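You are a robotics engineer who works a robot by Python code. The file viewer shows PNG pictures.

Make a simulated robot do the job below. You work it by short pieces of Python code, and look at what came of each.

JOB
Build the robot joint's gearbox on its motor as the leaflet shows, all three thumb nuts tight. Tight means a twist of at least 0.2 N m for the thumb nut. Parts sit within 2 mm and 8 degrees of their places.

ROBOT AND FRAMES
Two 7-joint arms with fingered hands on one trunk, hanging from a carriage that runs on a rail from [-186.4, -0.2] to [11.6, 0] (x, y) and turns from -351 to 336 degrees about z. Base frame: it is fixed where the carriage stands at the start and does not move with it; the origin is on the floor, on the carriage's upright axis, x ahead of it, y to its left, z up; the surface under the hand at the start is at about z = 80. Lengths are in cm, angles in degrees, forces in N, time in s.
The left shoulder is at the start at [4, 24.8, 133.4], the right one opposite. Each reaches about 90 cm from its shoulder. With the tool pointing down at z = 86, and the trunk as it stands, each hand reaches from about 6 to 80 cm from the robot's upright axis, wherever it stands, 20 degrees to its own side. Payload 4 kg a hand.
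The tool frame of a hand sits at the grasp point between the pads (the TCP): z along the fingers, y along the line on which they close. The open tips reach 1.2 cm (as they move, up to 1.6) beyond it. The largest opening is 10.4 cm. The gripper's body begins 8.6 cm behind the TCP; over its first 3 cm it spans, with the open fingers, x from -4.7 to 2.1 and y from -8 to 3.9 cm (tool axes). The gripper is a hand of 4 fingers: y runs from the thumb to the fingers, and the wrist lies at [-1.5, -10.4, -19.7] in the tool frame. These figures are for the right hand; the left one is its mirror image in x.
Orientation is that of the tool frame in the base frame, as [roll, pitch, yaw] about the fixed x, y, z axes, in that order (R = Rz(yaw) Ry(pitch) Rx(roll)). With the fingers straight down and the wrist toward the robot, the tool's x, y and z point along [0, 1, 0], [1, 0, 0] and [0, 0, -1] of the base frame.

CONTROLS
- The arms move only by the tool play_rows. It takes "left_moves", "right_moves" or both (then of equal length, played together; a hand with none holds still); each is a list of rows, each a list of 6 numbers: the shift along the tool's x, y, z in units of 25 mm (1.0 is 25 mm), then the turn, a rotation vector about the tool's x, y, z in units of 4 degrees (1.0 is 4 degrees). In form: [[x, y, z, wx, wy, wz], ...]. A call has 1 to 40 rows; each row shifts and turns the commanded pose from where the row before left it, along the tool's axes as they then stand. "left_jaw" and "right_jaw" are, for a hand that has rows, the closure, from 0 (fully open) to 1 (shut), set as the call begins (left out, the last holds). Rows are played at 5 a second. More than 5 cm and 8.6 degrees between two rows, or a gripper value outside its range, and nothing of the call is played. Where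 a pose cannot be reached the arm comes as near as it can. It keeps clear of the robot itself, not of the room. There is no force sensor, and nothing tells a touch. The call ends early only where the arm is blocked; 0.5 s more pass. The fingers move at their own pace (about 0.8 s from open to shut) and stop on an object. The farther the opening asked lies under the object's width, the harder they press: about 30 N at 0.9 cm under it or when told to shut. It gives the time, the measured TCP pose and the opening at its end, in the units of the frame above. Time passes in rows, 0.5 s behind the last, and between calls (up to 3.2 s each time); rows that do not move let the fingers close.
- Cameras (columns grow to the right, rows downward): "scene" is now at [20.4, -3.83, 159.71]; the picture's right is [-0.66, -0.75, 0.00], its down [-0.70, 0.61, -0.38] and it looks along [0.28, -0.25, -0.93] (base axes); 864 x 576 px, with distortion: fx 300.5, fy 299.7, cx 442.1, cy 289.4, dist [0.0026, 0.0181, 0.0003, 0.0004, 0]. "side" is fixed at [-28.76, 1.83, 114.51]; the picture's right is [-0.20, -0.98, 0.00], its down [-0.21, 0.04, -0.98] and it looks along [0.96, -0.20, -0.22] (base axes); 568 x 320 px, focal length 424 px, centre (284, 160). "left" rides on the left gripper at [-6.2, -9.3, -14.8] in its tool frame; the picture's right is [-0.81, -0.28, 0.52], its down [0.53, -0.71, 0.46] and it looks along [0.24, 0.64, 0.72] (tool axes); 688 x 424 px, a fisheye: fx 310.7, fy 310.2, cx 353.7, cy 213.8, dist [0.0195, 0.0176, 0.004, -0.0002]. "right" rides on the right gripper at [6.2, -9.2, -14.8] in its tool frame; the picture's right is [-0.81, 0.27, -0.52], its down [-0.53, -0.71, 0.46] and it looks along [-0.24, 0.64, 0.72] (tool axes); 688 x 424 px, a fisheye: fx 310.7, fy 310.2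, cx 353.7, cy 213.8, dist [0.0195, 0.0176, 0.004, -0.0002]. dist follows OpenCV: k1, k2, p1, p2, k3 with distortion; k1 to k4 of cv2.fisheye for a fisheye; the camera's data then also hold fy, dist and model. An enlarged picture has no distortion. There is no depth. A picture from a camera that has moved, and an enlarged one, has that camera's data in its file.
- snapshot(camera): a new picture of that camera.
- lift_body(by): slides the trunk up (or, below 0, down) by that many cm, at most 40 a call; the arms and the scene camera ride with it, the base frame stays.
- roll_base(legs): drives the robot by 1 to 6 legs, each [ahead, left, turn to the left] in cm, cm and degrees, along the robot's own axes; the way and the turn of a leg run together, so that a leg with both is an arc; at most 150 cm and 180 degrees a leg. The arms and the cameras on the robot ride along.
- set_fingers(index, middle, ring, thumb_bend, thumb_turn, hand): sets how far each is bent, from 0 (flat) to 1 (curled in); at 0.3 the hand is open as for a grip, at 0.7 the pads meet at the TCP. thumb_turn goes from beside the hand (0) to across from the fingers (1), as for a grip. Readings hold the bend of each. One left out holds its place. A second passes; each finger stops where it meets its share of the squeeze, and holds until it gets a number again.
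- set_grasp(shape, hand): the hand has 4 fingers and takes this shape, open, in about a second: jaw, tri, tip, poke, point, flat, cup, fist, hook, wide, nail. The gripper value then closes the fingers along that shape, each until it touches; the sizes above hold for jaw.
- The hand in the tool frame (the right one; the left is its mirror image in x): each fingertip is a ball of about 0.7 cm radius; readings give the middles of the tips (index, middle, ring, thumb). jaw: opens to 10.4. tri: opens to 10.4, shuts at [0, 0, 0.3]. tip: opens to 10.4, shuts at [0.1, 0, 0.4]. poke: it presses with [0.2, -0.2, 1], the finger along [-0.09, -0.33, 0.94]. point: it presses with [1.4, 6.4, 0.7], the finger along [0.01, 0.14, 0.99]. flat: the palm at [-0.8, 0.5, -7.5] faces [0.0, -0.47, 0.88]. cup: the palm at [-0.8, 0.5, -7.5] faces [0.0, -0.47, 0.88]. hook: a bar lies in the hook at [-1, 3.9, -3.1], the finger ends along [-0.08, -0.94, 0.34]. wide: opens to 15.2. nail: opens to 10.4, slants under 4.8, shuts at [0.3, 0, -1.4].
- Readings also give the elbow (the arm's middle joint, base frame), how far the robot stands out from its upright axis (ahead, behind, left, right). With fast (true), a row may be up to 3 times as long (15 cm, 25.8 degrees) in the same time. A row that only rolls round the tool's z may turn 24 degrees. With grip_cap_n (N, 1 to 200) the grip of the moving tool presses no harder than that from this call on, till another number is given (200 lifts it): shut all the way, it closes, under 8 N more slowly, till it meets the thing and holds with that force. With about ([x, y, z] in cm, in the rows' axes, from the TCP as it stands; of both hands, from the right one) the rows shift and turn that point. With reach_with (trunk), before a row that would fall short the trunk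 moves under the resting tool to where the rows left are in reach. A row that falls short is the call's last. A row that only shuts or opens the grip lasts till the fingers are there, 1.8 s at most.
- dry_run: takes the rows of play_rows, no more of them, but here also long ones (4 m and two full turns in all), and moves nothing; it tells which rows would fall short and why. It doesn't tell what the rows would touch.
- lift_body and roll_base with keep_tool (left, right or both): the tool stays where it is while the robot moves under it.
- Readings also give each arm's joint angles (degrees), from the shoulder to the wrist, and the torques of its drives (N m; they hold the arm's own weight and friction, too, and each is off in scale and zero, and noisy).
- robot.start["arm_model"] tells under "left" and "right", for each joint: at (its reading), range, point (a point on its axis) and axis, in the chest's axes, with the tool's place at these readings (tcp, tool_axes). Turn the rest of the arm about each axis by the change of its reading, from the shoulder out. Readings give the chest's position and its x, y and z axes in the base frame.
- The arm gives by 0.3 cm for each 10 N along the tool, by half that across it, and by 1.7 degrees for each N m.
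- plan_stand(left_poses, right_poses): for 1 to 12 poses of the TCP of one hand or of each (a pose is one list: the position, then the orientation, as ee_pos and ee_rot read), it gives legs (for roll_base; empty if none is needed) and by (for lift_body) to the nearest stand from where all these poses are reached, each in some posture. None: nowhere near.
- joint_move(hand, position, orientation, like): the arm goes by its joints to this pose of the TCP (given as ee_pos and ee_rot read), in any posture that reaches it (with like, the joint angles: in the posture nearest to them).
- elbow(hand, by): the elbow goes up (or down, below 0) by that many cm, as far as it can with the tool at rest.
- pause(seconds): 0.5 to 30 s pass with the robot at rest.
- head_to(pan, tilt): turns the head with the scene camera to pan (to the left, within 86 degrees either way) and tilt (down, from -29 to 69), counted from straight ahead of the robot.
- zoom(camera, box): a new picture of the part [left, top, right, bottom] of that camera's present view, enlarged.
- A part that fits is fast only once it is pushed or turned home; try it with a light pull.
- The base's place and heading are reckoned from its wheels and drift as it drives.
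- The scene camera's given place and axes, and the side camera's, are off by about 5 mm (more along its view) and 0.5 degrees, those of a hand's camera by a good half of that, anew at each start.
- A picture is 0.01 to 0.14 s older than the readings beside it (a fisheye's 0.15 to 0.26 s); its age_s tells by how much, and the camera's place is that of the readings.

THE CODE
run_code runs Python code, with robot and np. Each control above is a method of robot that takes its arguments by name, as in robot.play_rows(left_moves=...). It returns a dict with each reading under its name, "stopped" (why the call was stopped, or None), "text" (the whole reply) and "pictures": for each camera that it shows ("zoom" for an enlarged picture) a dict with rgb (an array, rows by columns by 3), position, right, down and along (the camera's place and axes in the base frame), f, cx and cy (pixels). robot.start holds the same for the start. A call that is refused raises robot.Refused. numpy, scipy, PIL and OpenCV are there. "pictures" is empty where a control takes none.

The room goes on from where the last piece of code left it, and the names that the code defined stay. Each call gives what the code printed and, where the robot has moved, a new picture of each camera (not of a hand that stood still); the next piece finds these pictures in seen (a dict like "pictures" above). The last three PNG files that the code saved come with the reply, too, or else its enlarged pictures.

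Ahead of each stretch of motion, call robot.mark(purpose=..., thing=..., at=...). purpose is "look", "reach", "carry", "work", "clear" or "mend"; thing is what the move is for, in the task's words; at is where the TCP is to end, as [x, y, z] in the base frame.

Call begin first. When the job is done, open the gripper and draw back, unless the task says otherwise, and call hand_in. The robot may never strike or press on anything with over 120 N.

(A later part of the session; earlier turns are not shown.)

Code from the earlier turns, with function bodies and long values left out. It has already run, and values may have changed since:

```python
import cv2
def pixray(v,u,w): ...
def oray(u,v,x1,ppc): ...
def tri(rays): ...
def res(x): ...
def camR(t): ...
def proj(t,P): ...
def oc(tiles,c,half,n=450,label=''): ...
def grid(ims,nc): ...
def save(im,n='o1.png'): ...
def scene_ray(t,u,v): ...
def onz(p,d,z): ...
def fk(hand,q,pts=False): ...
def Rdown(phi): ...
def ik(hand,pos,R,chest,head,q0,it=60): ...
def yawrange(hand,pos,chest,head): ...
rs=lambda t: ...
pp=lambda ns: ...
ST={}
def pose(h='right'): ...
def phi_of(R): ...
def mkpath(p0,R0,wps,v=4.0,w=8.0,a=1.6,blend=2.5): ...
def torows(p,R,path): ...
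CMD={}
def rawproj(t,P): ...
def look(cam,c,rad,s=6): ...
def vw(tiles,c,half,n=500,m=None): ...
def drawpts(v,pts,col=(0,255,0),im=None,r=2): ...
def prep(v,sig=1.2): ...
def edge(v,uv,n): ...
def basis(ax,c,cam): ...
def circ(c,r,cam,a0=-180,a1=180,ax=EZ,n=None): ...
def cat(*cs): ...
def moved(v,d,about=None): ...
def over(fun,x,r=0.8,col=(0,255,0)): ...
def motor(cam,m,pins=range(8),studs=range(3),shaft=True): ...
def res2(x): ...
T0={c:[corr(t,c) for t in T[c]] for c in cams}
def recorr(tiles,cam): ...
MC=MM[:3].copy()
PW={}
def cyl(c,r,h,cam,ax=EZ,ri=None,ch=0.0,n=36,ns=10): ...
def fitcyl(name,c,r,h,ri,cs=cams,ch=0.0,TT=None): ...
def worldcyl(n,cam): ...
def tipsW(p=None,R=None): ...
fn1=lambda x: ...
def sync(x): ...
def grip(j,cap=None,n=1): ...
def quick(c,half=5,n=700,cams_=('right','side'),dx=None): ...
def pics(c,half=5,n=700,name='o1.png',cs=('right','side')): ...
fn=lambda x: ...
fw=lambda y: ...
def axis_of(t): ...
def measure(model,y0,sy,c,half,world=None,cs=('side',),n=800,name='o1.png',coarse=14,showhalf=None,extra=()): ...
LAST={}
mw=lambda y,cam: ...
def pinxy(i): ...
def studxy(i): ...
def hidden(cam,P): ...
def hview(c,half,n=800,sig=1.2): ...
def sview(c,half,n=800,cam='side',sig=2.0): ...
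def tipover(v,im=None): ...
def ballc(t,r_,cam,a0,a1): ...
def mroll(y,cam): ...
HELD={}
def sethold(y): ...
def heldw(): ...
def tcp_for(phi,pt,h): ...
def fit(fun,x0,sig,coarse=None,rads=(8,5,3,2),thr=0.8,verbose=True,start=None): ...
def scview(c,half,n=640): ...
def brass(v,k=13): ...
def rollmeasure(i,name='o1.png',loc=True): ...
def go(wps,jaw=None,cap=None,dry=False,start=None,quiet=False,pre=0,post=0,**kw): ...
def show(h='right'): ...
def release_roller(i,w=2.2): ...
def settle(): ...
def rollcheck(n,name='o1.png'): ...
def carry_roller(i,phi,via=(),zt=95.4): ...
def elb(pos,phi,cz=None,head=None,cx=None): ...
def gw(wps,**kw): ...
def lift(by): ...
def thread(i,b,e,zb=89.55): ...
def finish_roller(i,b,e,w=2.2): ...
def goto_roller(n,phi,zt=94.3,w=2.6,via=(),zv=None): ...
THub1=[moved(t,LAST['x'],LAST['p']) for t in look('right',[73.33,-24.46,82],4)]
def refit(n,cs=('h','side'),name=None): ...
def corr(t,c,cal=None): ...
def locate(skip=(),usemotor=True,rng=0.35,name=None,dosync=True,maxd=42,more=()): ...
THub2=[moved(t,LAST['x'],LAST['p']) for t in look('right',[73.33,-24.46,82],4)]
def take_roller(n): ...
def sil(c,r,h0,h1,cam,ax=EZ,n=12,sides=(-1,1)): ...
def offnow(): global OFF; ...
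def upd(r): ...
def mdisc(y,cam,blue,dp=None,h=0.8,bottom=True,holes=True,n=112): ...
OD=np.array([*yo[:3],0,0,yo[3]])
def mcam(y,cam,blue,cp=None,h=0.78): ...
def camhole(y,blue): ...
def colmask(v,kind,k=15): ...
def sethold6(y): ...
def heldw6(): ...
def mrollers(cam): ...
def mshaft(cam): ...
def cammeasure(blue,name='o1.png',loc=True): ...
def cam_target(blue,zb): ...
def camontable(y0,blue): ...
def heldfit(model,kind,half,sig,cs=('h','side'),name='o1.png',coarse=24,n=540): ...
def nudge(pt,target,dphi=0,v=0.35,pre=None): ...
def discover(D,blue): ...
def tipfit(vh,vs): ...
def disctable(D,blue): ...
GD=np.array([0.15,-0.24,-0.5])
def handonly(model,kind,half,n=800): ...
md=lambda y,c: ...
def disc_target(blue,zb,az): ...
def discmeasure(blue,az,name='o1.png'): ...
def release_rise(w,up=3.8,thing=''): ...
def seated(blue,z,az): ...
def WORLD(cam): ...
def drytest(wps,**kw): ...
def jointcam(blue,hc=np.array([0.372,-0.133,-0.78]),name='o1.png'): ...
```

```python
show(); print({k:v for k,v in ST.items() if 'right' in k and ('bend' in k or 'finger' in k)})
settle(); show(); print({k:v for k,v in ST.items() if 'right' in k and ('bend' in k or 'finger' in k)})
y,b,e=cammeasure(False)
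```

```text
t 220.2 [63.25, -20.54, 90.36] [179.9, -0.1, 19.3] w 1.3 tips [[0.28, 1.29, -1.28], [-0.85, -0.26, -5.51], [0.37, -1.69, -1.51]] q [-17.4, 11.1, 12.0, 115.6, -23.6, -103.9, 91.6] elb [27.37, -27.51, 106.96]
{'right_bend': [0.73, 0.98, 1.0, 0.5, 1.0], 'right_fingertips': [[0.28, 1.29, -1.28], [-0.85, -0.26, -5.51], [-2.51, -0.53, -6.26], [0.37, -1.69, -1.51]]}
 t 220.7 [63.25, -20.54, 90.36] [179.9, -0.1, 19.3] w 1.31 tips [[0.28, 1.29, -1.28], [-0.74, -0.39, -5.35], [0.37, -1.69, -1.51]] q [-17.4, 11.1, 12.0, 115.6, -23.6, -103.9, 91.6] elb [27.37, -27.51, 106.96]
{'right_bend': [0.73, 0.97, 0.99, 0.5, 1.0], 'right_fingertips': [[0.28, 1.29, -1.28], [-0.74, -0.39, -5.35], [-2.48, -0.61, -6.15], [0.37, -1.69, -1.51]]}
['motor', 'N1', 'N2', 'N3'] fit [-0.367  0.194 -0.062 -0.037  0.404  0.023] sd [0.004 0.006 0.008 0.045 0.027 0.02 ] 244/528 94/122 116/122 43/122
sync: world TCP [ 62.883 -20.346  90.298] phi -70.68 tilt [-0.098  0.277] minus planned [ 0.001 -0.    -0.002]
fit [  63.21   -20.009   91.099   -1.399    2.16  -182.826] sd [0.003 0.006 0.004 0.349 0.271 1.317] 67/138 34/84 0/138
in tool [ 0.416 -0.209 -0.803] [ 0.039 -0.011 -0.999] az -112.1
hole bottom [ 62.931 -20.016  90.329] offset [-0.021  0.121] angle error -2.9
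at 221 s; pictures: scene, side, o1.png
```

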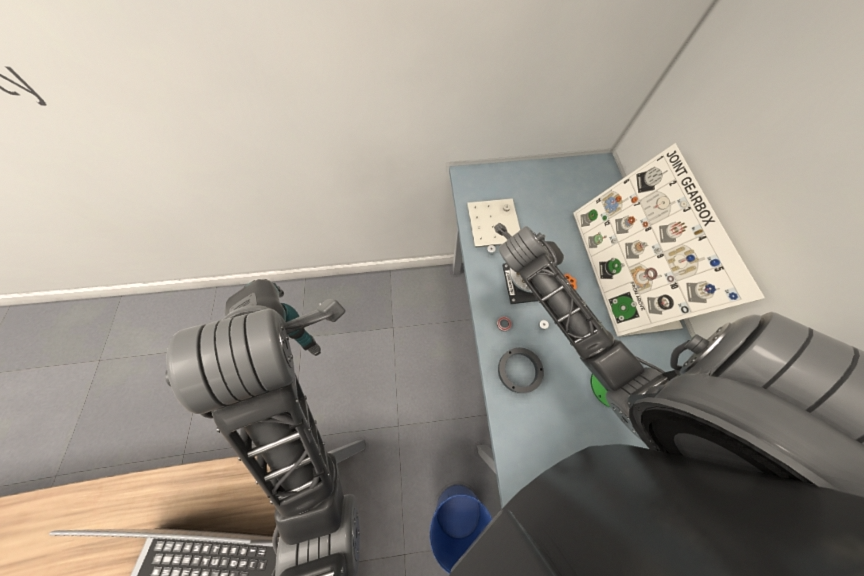

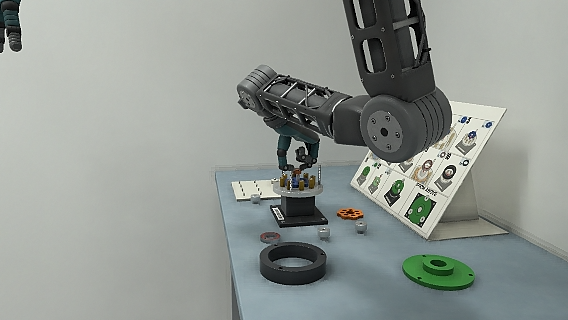

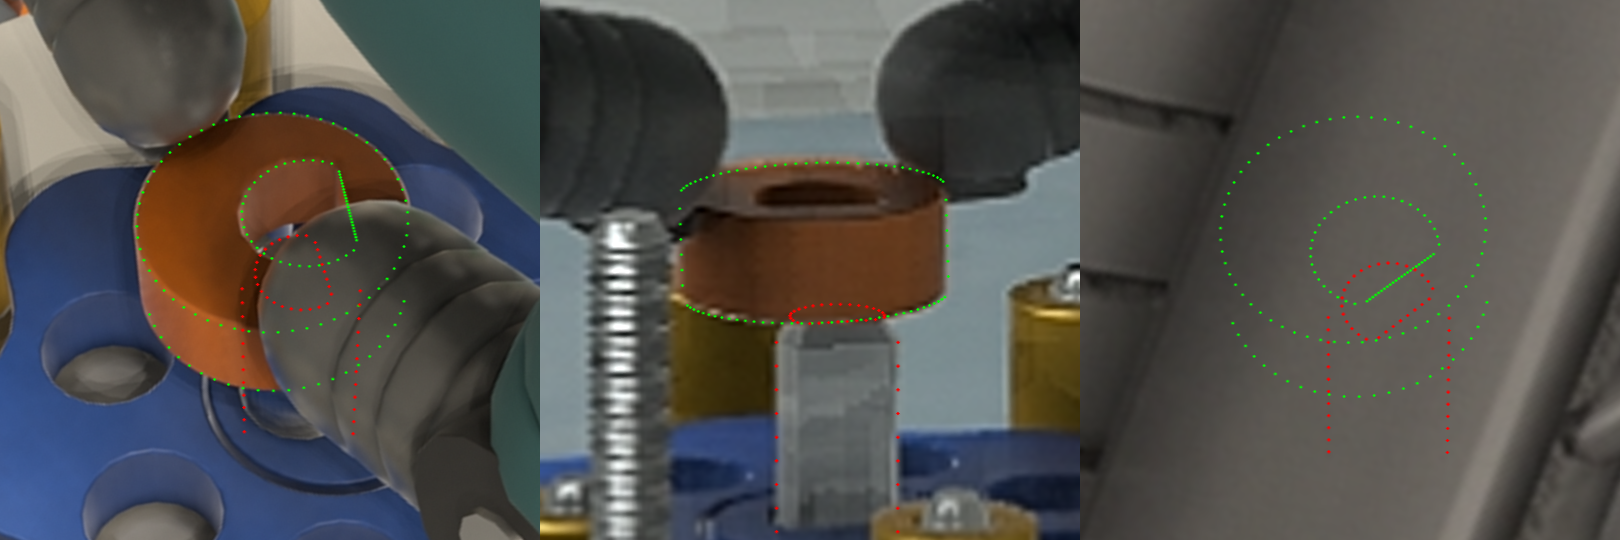

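```python
nudge(b,[MC[0],MC[1],89.55],1.0,v=0.3,pre=-0.03)
show()
y,b,e=cammeasure(False)
```

```text
t 222.5 [63.33, -20.58, 89.37] [180.0, 0.0, 20.1] w 1.35 tips [[0.28, 1.29, -1.28], [-0.74, -0.39, -5.35], [0.28, -1.71, -1.48]] q [-17.8, 11.0, 11.9, 114.5, -23.4, -102.2, 91.8] elb [27.34, -27.99, 106.63]
['motor', 'N1', 'N2', 'N3'] fit [-0.429  0.121  0.059 -0.055  0.254 -0.038] sd [0.003 0.005 0.007 0.04  0.026 0.019] 246/528 91/122 117/122 66/122
sync: world TCP [ 62.901 -20.459  89.429] phi -69.94 tilt [-0.055  0.254] minus planned [-0.009  0.008 -0.09 ]
fit [  63.209  -20.148   90.221   -0.812    2.456 -182.416] sd [0.004 0.005 0.003 0.342 0.227 1.687] 62/138 42/84 0/138
in tool [ 0.393 -0.187 -0.794] [ 0.041  0.001 -0.999] az -112.5
hole bottom [ 62.926 -20.148  89.452] offset [-0.025 -0.012] angle error -2.5
at 223 s; pictures: scene, right, side, o1.png
```

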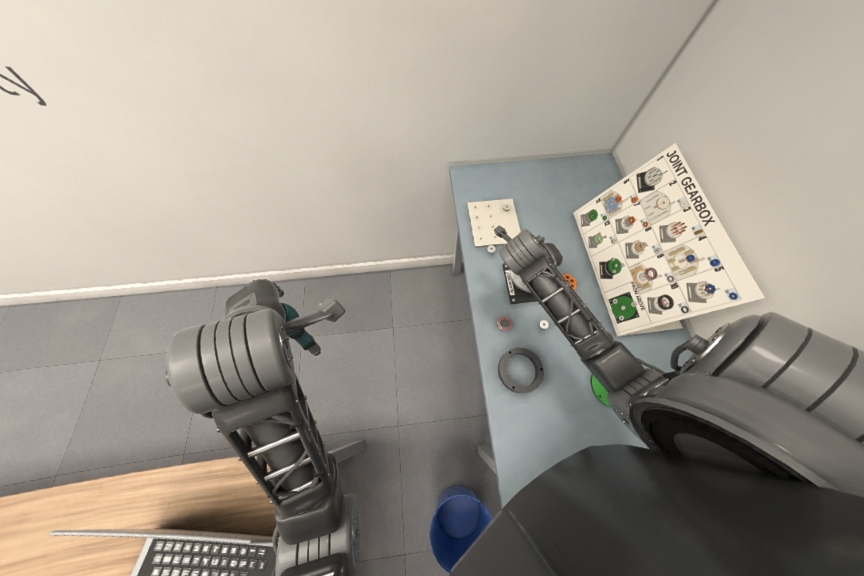

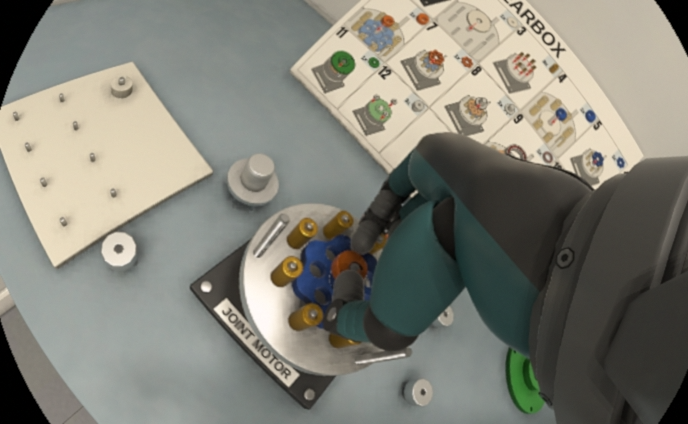

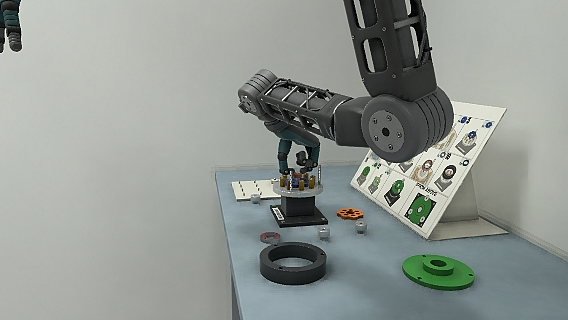

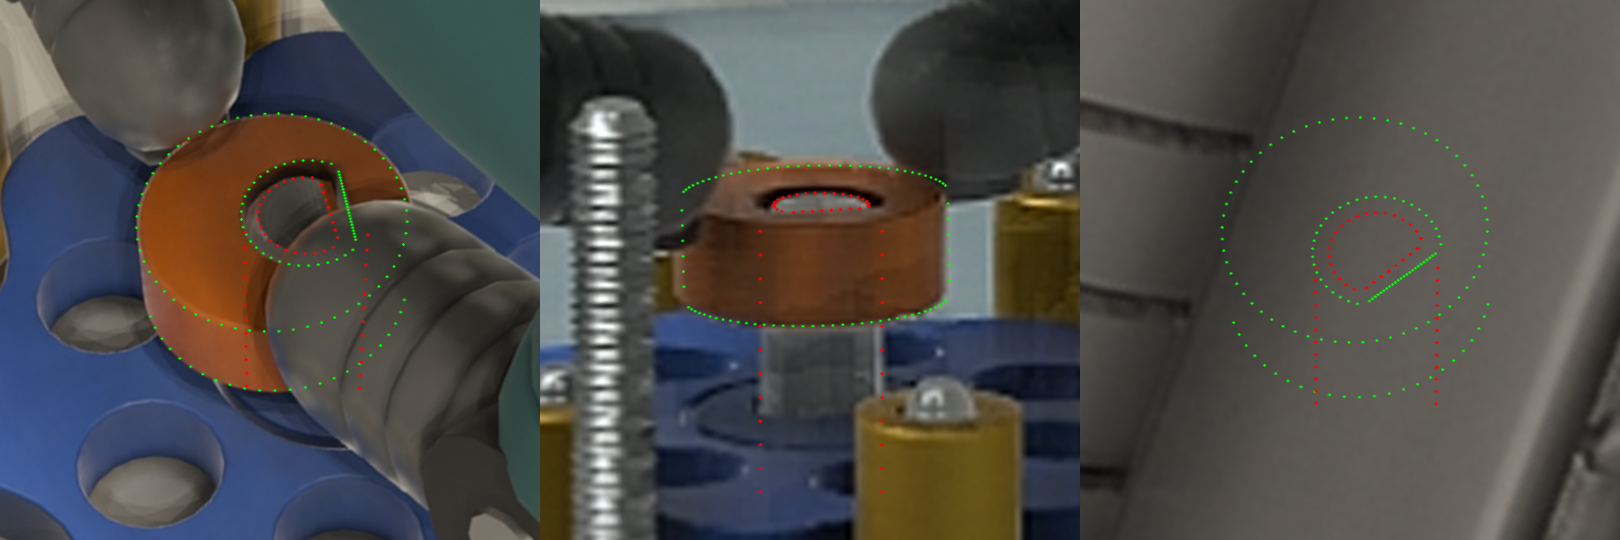

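```python
release_rise(2.4,3.8,'orange cam')
print(GD,OD)
ph=OD[5]-3*360/7-2; Rr=Rdown(ph); tp=OD[:3]-Rr@np.array(GD); print(ph,tp)
p=CMD['p'].copy()
wps=[([p[0]-0.8,p[1]-5,94.0],-35,None,3),([tp[0],tp[1]-0.5,93.0],ph-5,None,3),([tp[0],tp[1],tp[2]+2.0],ph,3)]
drytest(wps)
v=sview(MC+[0,0,1.5],3,700); 
yy=fit(lambda y:[(colmask(v,'orange'),cyl(y[:3],0.985,0.78,v['position'],ns=10))],[MC[0]+0.25,MC[1],89.46],[.02,.2,.3],coarse=24,rads=(6,5,4,3,2))
save(drawpts(v,cyl(yy,0.985,0.78,v['position'],ns=10)[0]))
```

```text
[ 0.15 -0.24 -0.5 ] [ 61.058 -32.449  80.769   0.      0.    181.455]
25.169279819799357 [ 61.339 -32.483  80.269]
10 every row is in reach

fit [ 63.202 -20.127  89.448] sd [0.02  0.007 0.008] 39/92
at 225 s; pictures: scene, right, side, o1.png
```

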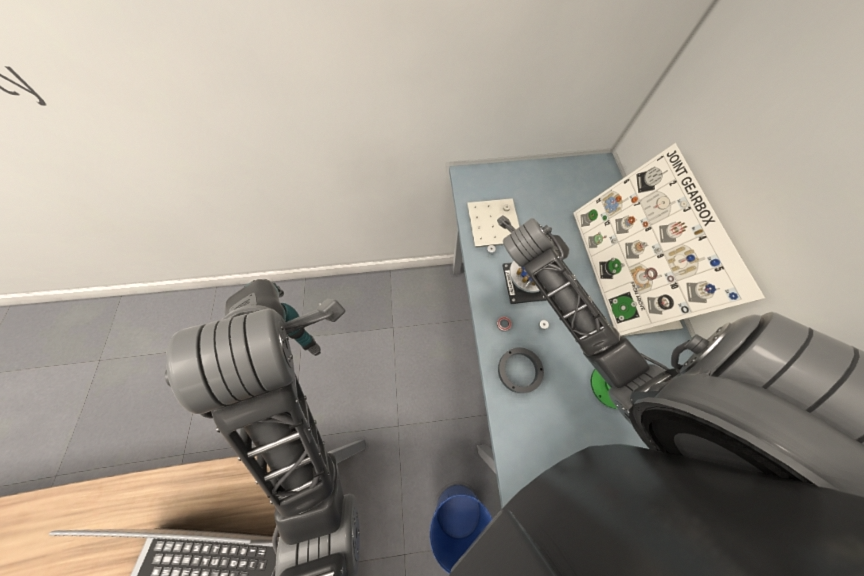

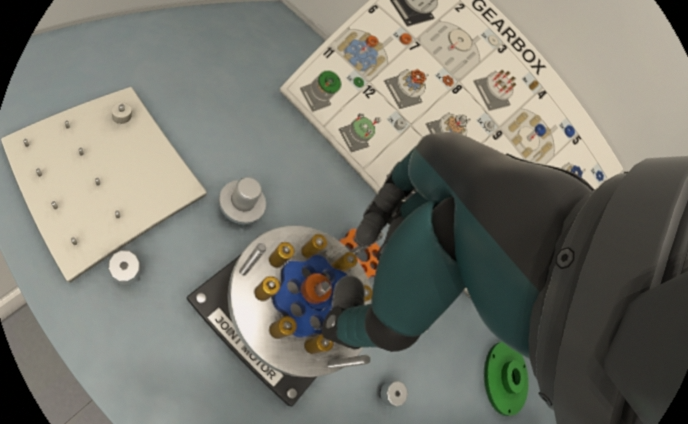

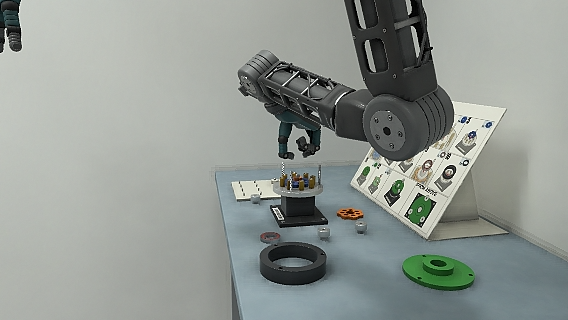

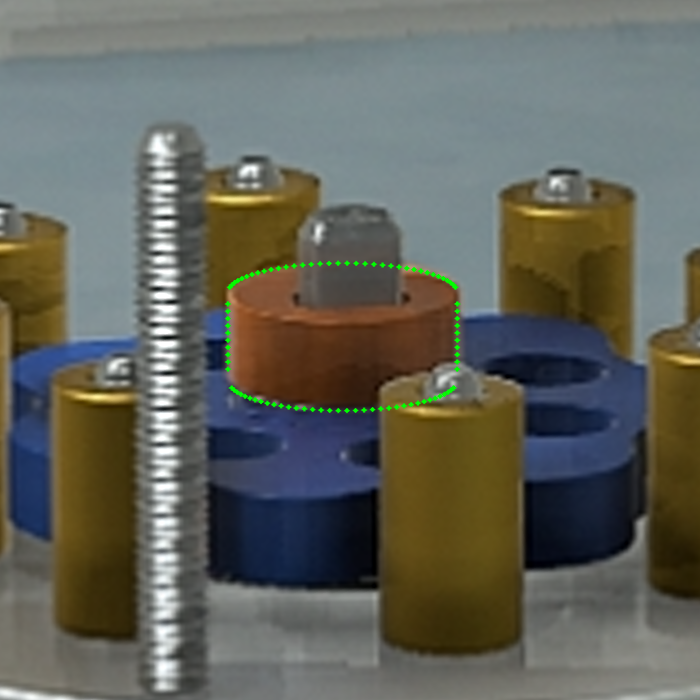

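```python
settle(); locate()
HUB=np.array([73.33,-24.46,82.1])
THub3=[moved(t,LAST['x'],LAST['p']) for t in look('right',HUB-LAST['x'][:3],4.5)]
THubS=look('side',HUB,4.5)
ims=[vw(T,HUB-[0,0,0.3],3.6,520)['rgb'] for T in (THub1,THub2,THub3)]
save(np.hstack(ims),'o1.png')
for T in (THub1,THub2,THub3): print(T[0]['position'])
save(np.hstack([vw(THubS,HUB,3.6,520)['rgb'],vw(T0['side'],HUB,3.6,520)['rgb'],vw(T0['scene'],HUB,3.6,520)['rgb']]),'o2.png')
```

```text
['motor', 'N1', 'N2', 'N3'] fit [-0.244  0.176 -0.031 -0.134  0.276 -0.03 ] sd [0.005 0.008 0.009 0.052 0.03  0.024] 329/528 80/122 114/122 6/122
sync: world TCP [ 62.896 -20.514  93.199] phi -69.93 tilt [-0.134  0.276] minus planned [-0.005 -0.054 -0.029]
[ 64.723 -28.361  96.529]
[ 63.335 -31.856  96.898]
[ 65.611  -9.539 108.001]
at 226 s; pictures: scene, side, o1.png, o2.png
```

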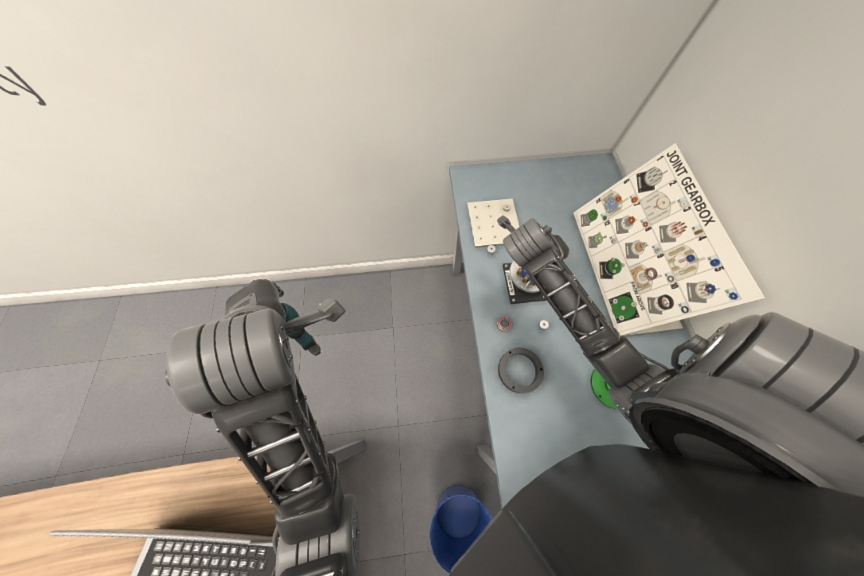

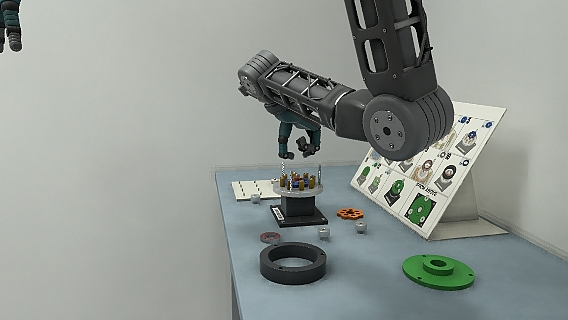

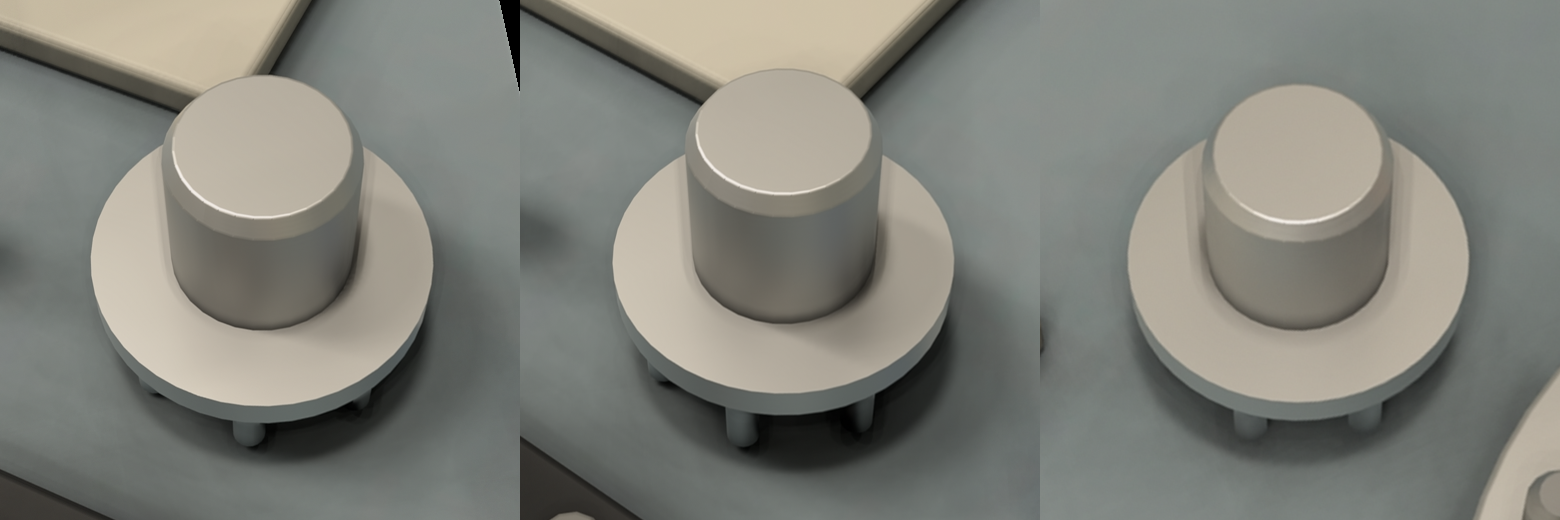

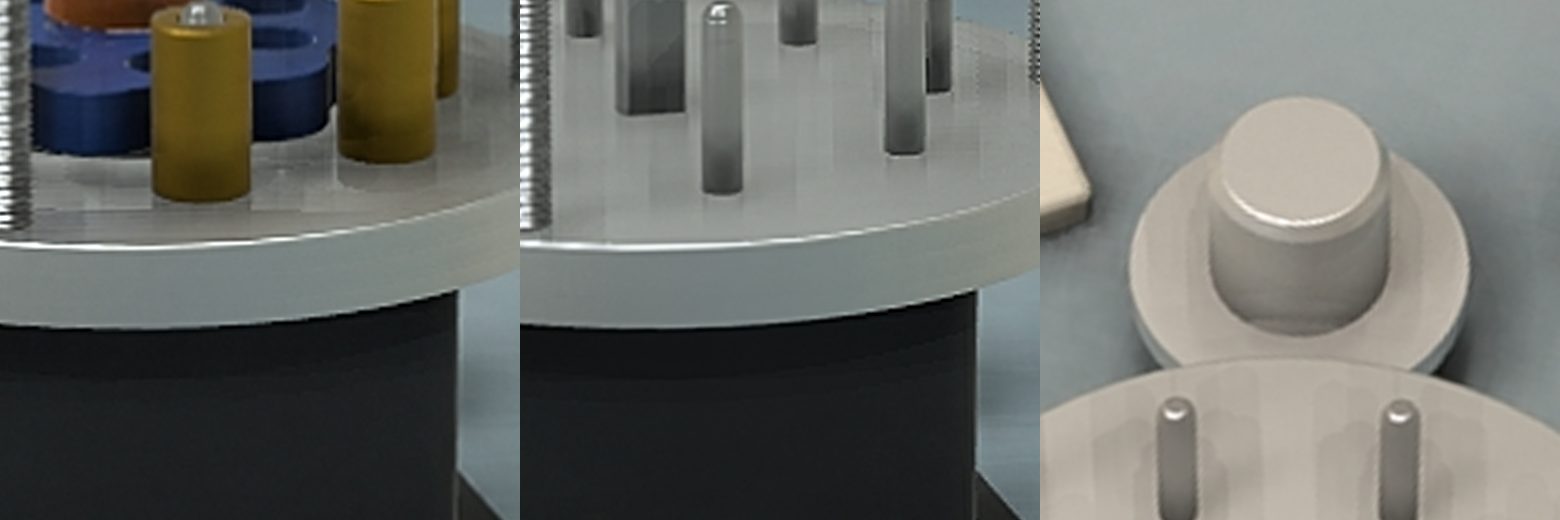

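```python
ph=OD[5]-3*360/7-2; Rr=Rdown(ph); tp=OD[:3]-Rr@np.array(GD)
p=CMD['p'].copy()
robot.mark(purpose='reach',thing='orange disc',at=list(map(float,tp)))
wps=[([p[0]-0.8,p[1]-6,93.8],-25,None,3),([tp[0],tp[1]-0.8,92.0],ph-4,None,3),([tp[0],tp[1],tp[2]+1.8],ph,3)]
gw(wps,jaw=1-5.55/10.4,cap=7,w=8.4); settle()
locate(more=[(OD[:3],4,lambda cam:mdisc(OD,cam,False))],name='o2.png')
def discnear(D,blue):
    kind='blue' if blue else 'orange'
    Vs=[colmask(hview(D[:3],4.2,700),kind),colmask(sview(D[:3],4.2,600),kind)]
    f=lambda y:[(v,mdisc([y[0],y[1],80.78,0,0,y[2]],v['position'],blue)) for v in Vs]
    y=fit(f,[D[0],D[1],D[5]],[.15,.15,3],coarse=21,rads=(8,6,5,4,3,2)); D=np.array([y[0],y[1],80.78,0,0,y[2]])
    print('disc',D,'in tool',CMD['R'].T@(D[:3]-CMD['p']),'az %.1f'%(D[5]-phi_of(CMD['R']))); return D
OD=discnear(OD,False); _=discover(OD,False)
```

```text
17 rows 3.9s; target [ 61.339 -32.483  82.069] read+OFF err [ 0.357 -0.24  -0.048]
 t 229.5 [61.65, -32.83, 82.08] [179.8, 0.3, 115.2] w 5.56 tips [[0.02, 3.53, -0.72], [-0.79, -0.42, -4.75], [0.03, -3.63, -0.92]] q [-51.8, 29.1, 29.4, 100.9, 59.6, -29.0, -21.6] elb [22.04, -43.61, 118.58]
['motor', 'N3', 'more'] fit [-0.002  0.276 -0.014  0.06  -0.112  0.01 ] sd [0.004 0.003 0.005 0.027 0.043 0.028] 351/528 34/122 246/300
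sync: world TCP [ 61.648 -32.544  82.106] phi 25.11 tilt [-0.127 -0.42 ] minus planned [ 0.308 -0.062  0.037]
fit [ 61.051 -32.454 181.434] sd [0.003 0.003 0.094] 229/300 254/300
disc [ 61.051 -32.454  80.78    0.      0.    181.434] in tool [ 0.342 -0.51   1.322] az 156.3
at 230 s; pictures: scene, right, side, o2.png, o1.png
```

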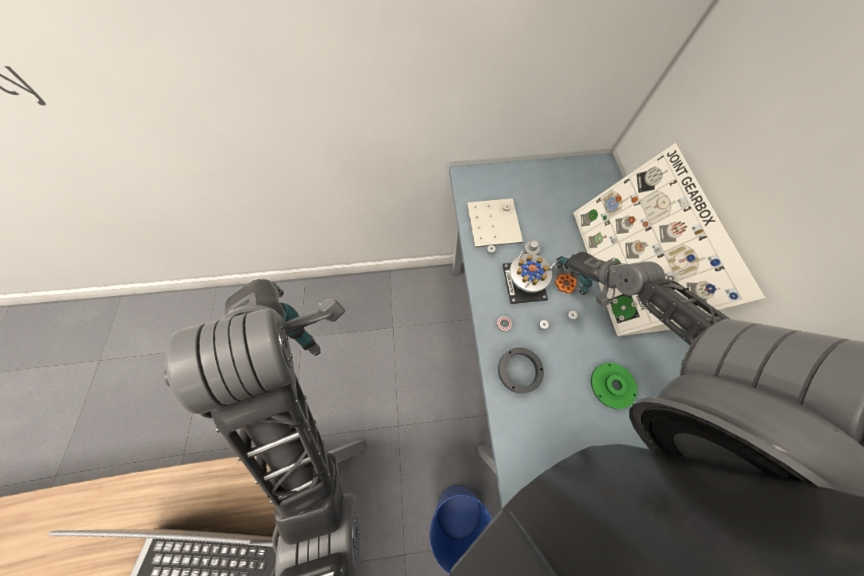

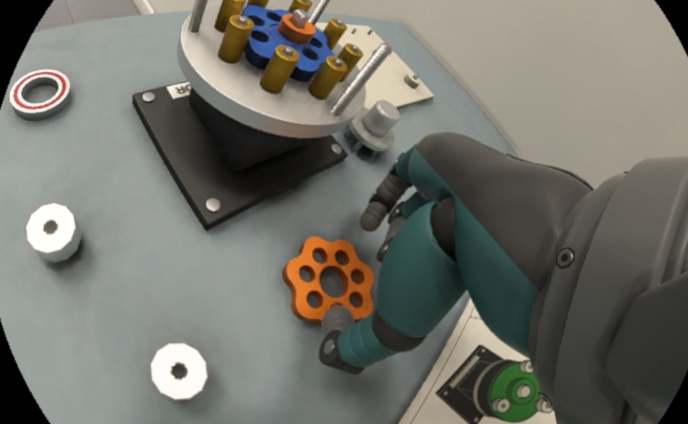

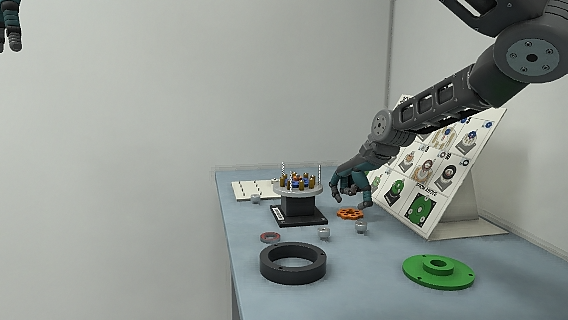

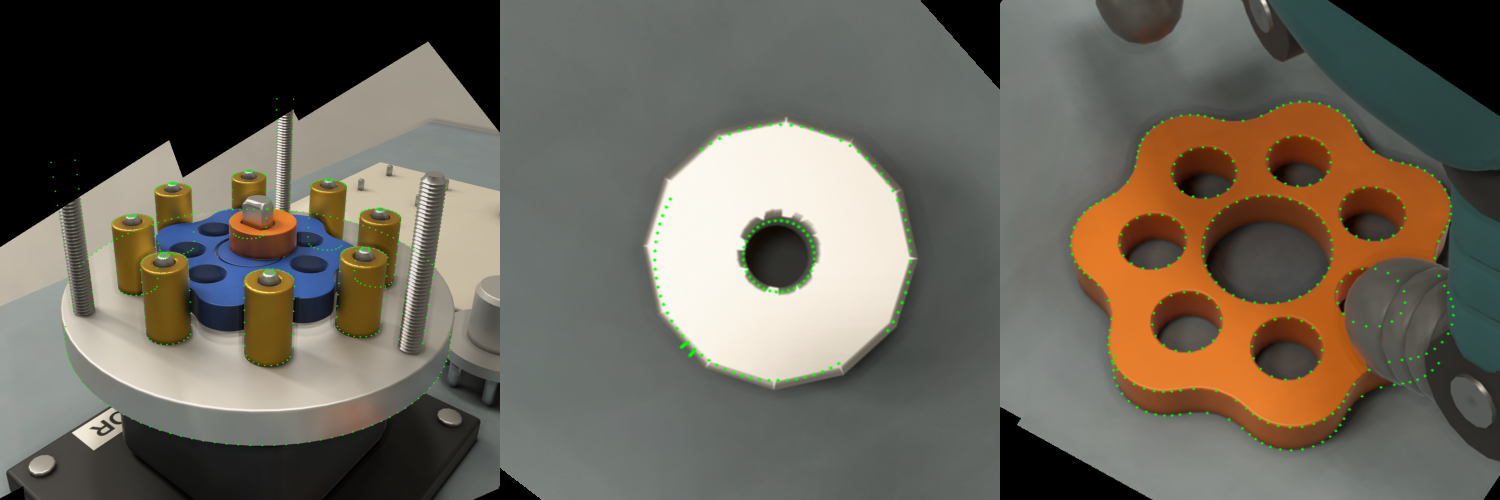

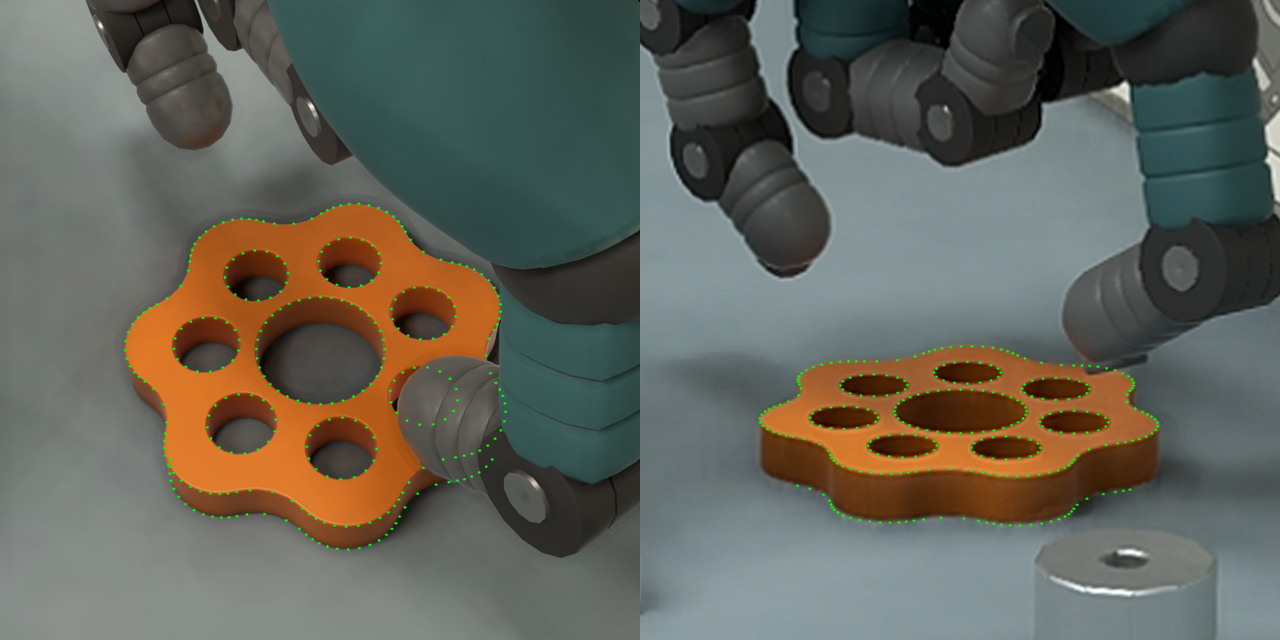

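```python
THub4=[moved(t,LAST['x'],LAST['p']) for t in look('right',HUB-LAST['x'][:3],4.5)]
TN2=[moved(t,LAST['x'],LAST['p']) for t in look('right',PW['N2'][:3]-LAST['x'][:3]-[0,0,1],2.5)]
TN3=[moved(t,LAST['x'],LAST['p']) for t in look('right',PW['N3'][:3]-LAST['x'][:3]-[0,0,1],2.5)]
ph=OD[5]-3*360/7-2; Rr=Rdown(ph); tp=OD[:3]-Rr@np.array(GD)
gw([(tp+[0,0,0.9],ph,1.0,0.4),(tp,ph,0.7)]); settle()
locate(more=[(OD[:3],4,lambda cam:mdisc(OD,cam,False))])
OD=discnear(OD,False); _=discover(OD,False)
```

```text
3 rows 0.9s; target [ 61.332 -32.488  80.28 ] read+OFF err [ 0.154 -0.045 -0.04 ]
 t 230.9 [61.44, -32.64, 80.3] [-179.8, 0.0, 115.1] w 5.56 tips [[0.02, 3.53, -0.72], [-0.79, -0.42, -4.75], [0.03, -3.63, -0.92]] q [-50.0, 29.4, 27.2, 97.9, 60.2, -27.6, -22.9] elb [22.53, -43.13, 118.2]
['motor', 'N3', 'more'] fit [ 0.009  0.215 -0.001  0.029 -0.084  0.056] sd [0.004 0.003 0.005 0.03  0.04  0.026] 257/528 35/122 200/300
sync: world TCP [ 61.429 -32.405  80.319] phi 25.16 tilt [-0.056  0.098] minus planned [0.097 0.083 0.039]
fit [ 61.052 -32.457 181.438] sd [0.003 0.003 0.105] 196/300 209/300
disc [ 61.052 -32.457  80.78    0.      0.    181.438] in tool [ 0.114 -0.364 -0.46 ] az 156.3
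at 231 s; pictures: scene, right, side, o1.png
```

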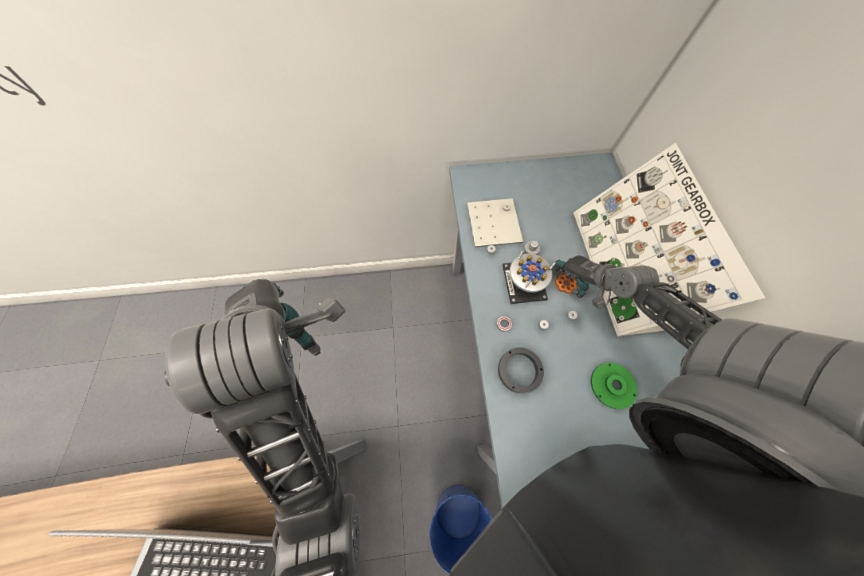

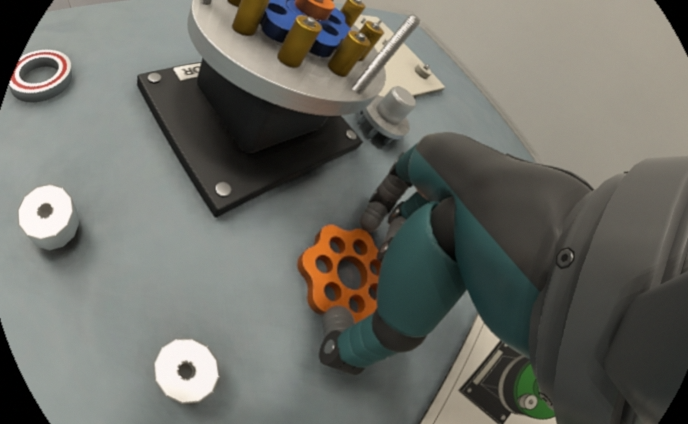

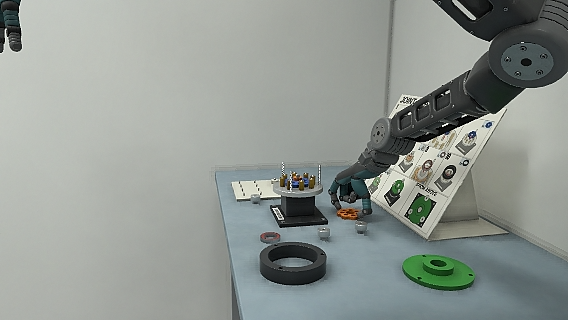

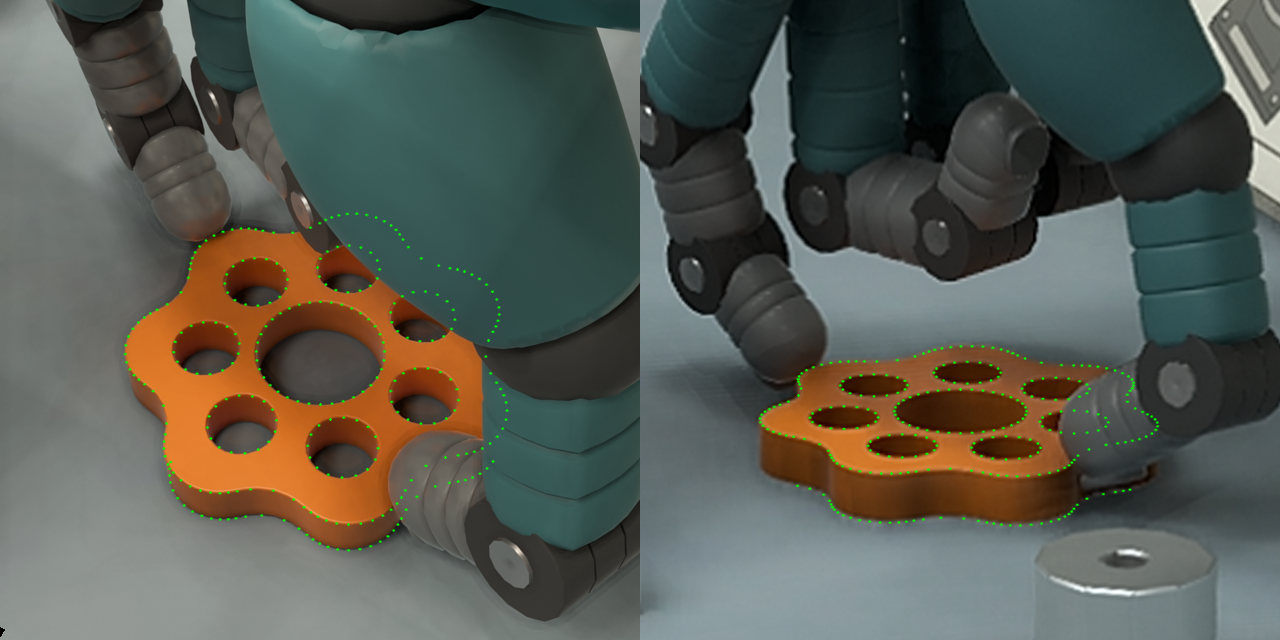

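```python
THub5=[moved(t,LAST['x'],LAST['p']) for t in look('right',HUB-LAST['x'][:3],4.5)]
R_=CMD['R']; tgt=OD[:3]-R_@np.array([0.15,-0.27,-0.5])
upd(robot.play_rows(right_moves=torows(CMD['p'],R_,[(tgt,R_)]))); CMD['p']=tgt
grip(1,7)
sethold6(OD); HELD['c']=np.array([0.28,-0.22,-0.35])
up=CMD['p']+[0,0,1.8]
robot.mark(purpose='carry',thing='orange disc',at=list(map(float,up)))
gw([(up,None,0.8)]); settle()
locate()
y=heldfit(lambda y,c:mdisc(y,c,False),'orange',4.2,[.2,.2,.2,3,3,4],n=640)
```

```text
t 232.9 [61.41, -32.62, 80.52] [-179.9, 0.0, 115.1] w 5.42 tips [[0.07, 3.27, -0.95], [-0.81, -0.38, -4.98], [0.04, -3.35, -0.98]] q [-50.2, 29.3, 27.2, 98.1, 60.4, -27.4, -23.1] elb [22.49, -43.3, 118.23]
in tool [ 0.15 -0.27 -0.5 ] [-0.    -0.002 -1.   ] az 156.3
3 rows 1.1s; target [ 61.359 -32.478  82.079] read+OFF err [ 0.067 -0.165 -0.119]
 t 234.0 [61.38, -32.75, 82.02] [-179.7, 0.0, 115.1] w 5.38 tips [[0.07, 3.27, -0.95], [-0.81, -0.27, -5.73], [-0.01, -3.27, -0.99]] q [-52.0, 29.2, 29.3, 101.1, 59.5, -29.3, -21.1] elb [22.2, -43.6, 118.71]
['motor', 'N2', 'N3'] fit [ 0.015  0.227  0.056 -0.06  -0.045 -0.079] sd [0.005 0.005 0.01  0.045 0.037 0.027] 349/528 67/122 40/122
sync: world TCP [ 61.385 -32.523  82.056] phi 25.02 tilt [-0.145  0.137] minus planned [ 0.026 -0.045 -0.023]
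fit [ 61.031 -32.413  82.457  -1.035   0.227 179.408] sd [0.005 0.003 0.004 0.112 0.087 0.119] 197/300 203/300
in tool [ 0.249 -0.276 -0.4  ] [ 0.013  0.008 -1.   ] az 154.4
at 235 s; pictures: scene, right, side, o1.png
```

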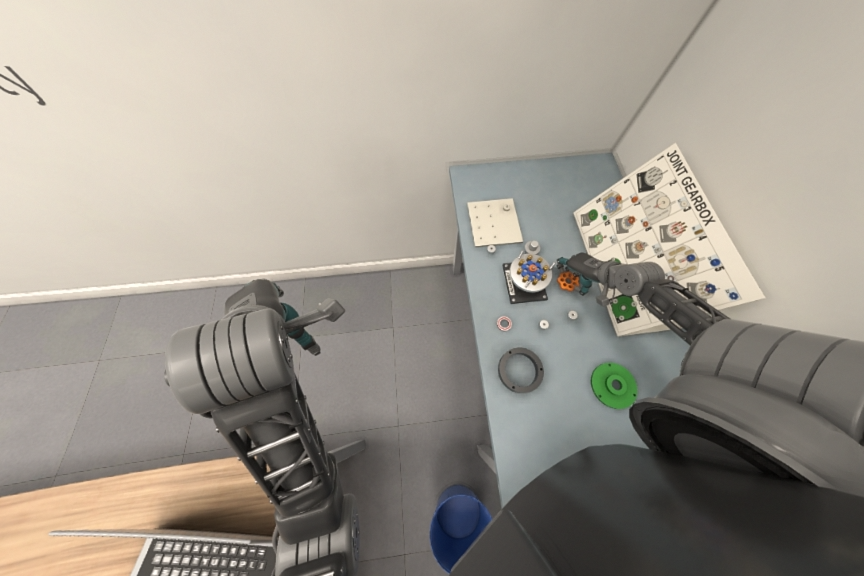

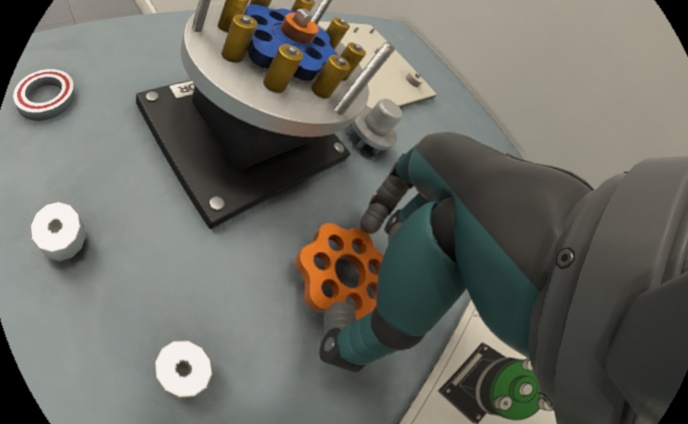

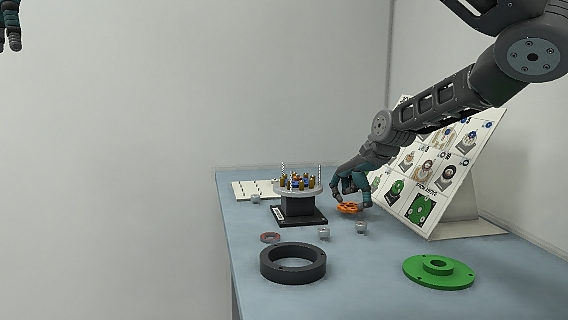

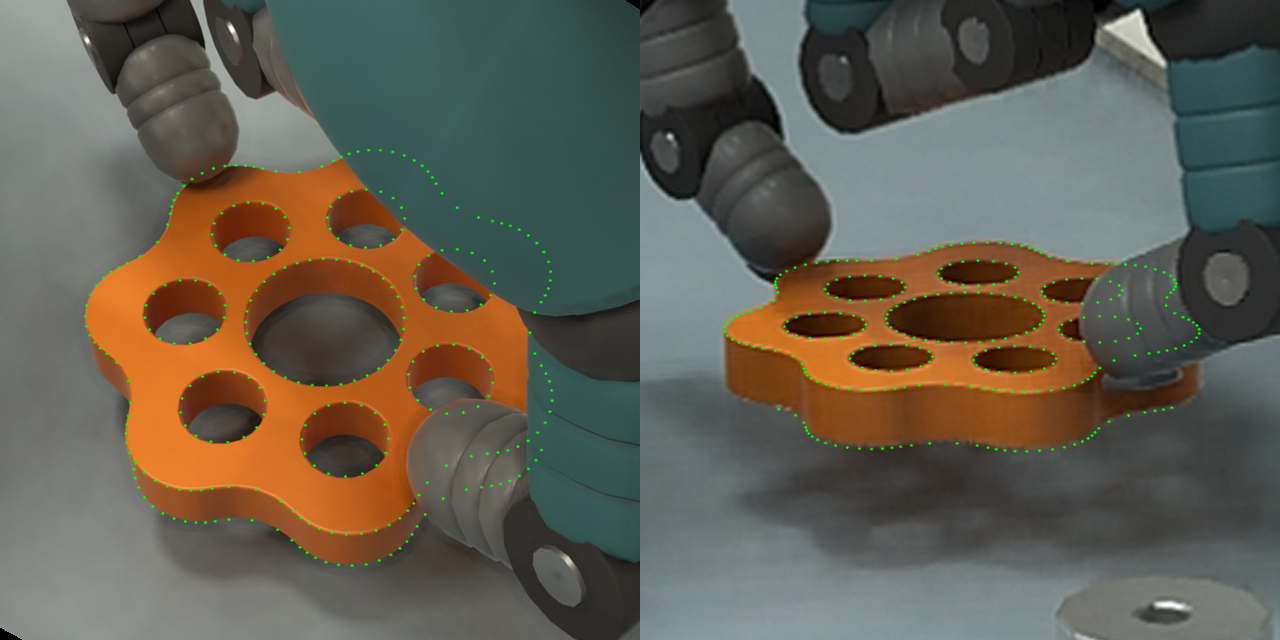

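```python
AZO=180.1+2*360/7
tp,ph=disc_target(False,90.7,AZO); print(tp,ph)
p=CMD['p'].copy()
robot.mark(purpose='carry',thing='orange disc',at=list(map(float,tp)))
wps=[([p[0],p[1]-0.4,94.2],45,None,2.0),([tp[0],tp[1],94.2],ph,None,1.2),(tp,ph,1.5)]
drytest(wps)
gw(wps,w=8.4); settle()
locate()
y,b=discmeasure(False,AZO)
v=sview(MC+[0,0,5],8,900); save(v['rgb'],'o2.png')
```

```text
[ 63.224 -19.766  91.1  ] 128.56922170226403
10 every row is in reach

18 rows 4.0s; target [ 63.224 -19.766  91.1  ] read+OFF err [-0.174  0.209  0.049]
 t 238.5 [62.94, -19.94, 91.21] [-179.9, -0.3, -141.2] w 5.38 tips [[0.07, 3.27, -0.95], [-0.75, -0.17, -5.9], [-0.01, -3.27, -0.99]] q [-22.5, 52.7, 12.1, 93.5, 91.0, -86.6, -103.0] elb [40.19, -42.32, 119.2]
['motor', 'bearing', 'N1', 'N2', 'N3', 'ring'] fit [ 0.075  0.609 -0.04   0.083  0.021  0.012] sd [0.003 0.005 0.008 0.027 0.017 0.014] 241/528 114/116 96/122 83/122 66/122 125/136
sync: world TCP [ 63.035 -19.351  91.18 ] phi 128.71 tilt [0.02  0.099] minus planned [-0.189  0.415  0.08 ]
fit [ 63.01  -19.701  91.505   0.123  -0.733 282.855] sd [0.004 0.004 0.003 0.135 0.121 0.136] 156/300 145/300 33/300
in tool [ 0.239 -0.257 -0.326] [ 0.012  0.008 -1.   ] az 154.1
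bottom centre [ 63.02  -19.699  90.705] offset [-0.181  0.437] angle error -0.10 tilt [ 0.123 -0.733]
at 239 s; pictures: scene, right, side, o1.png, o2.png
```

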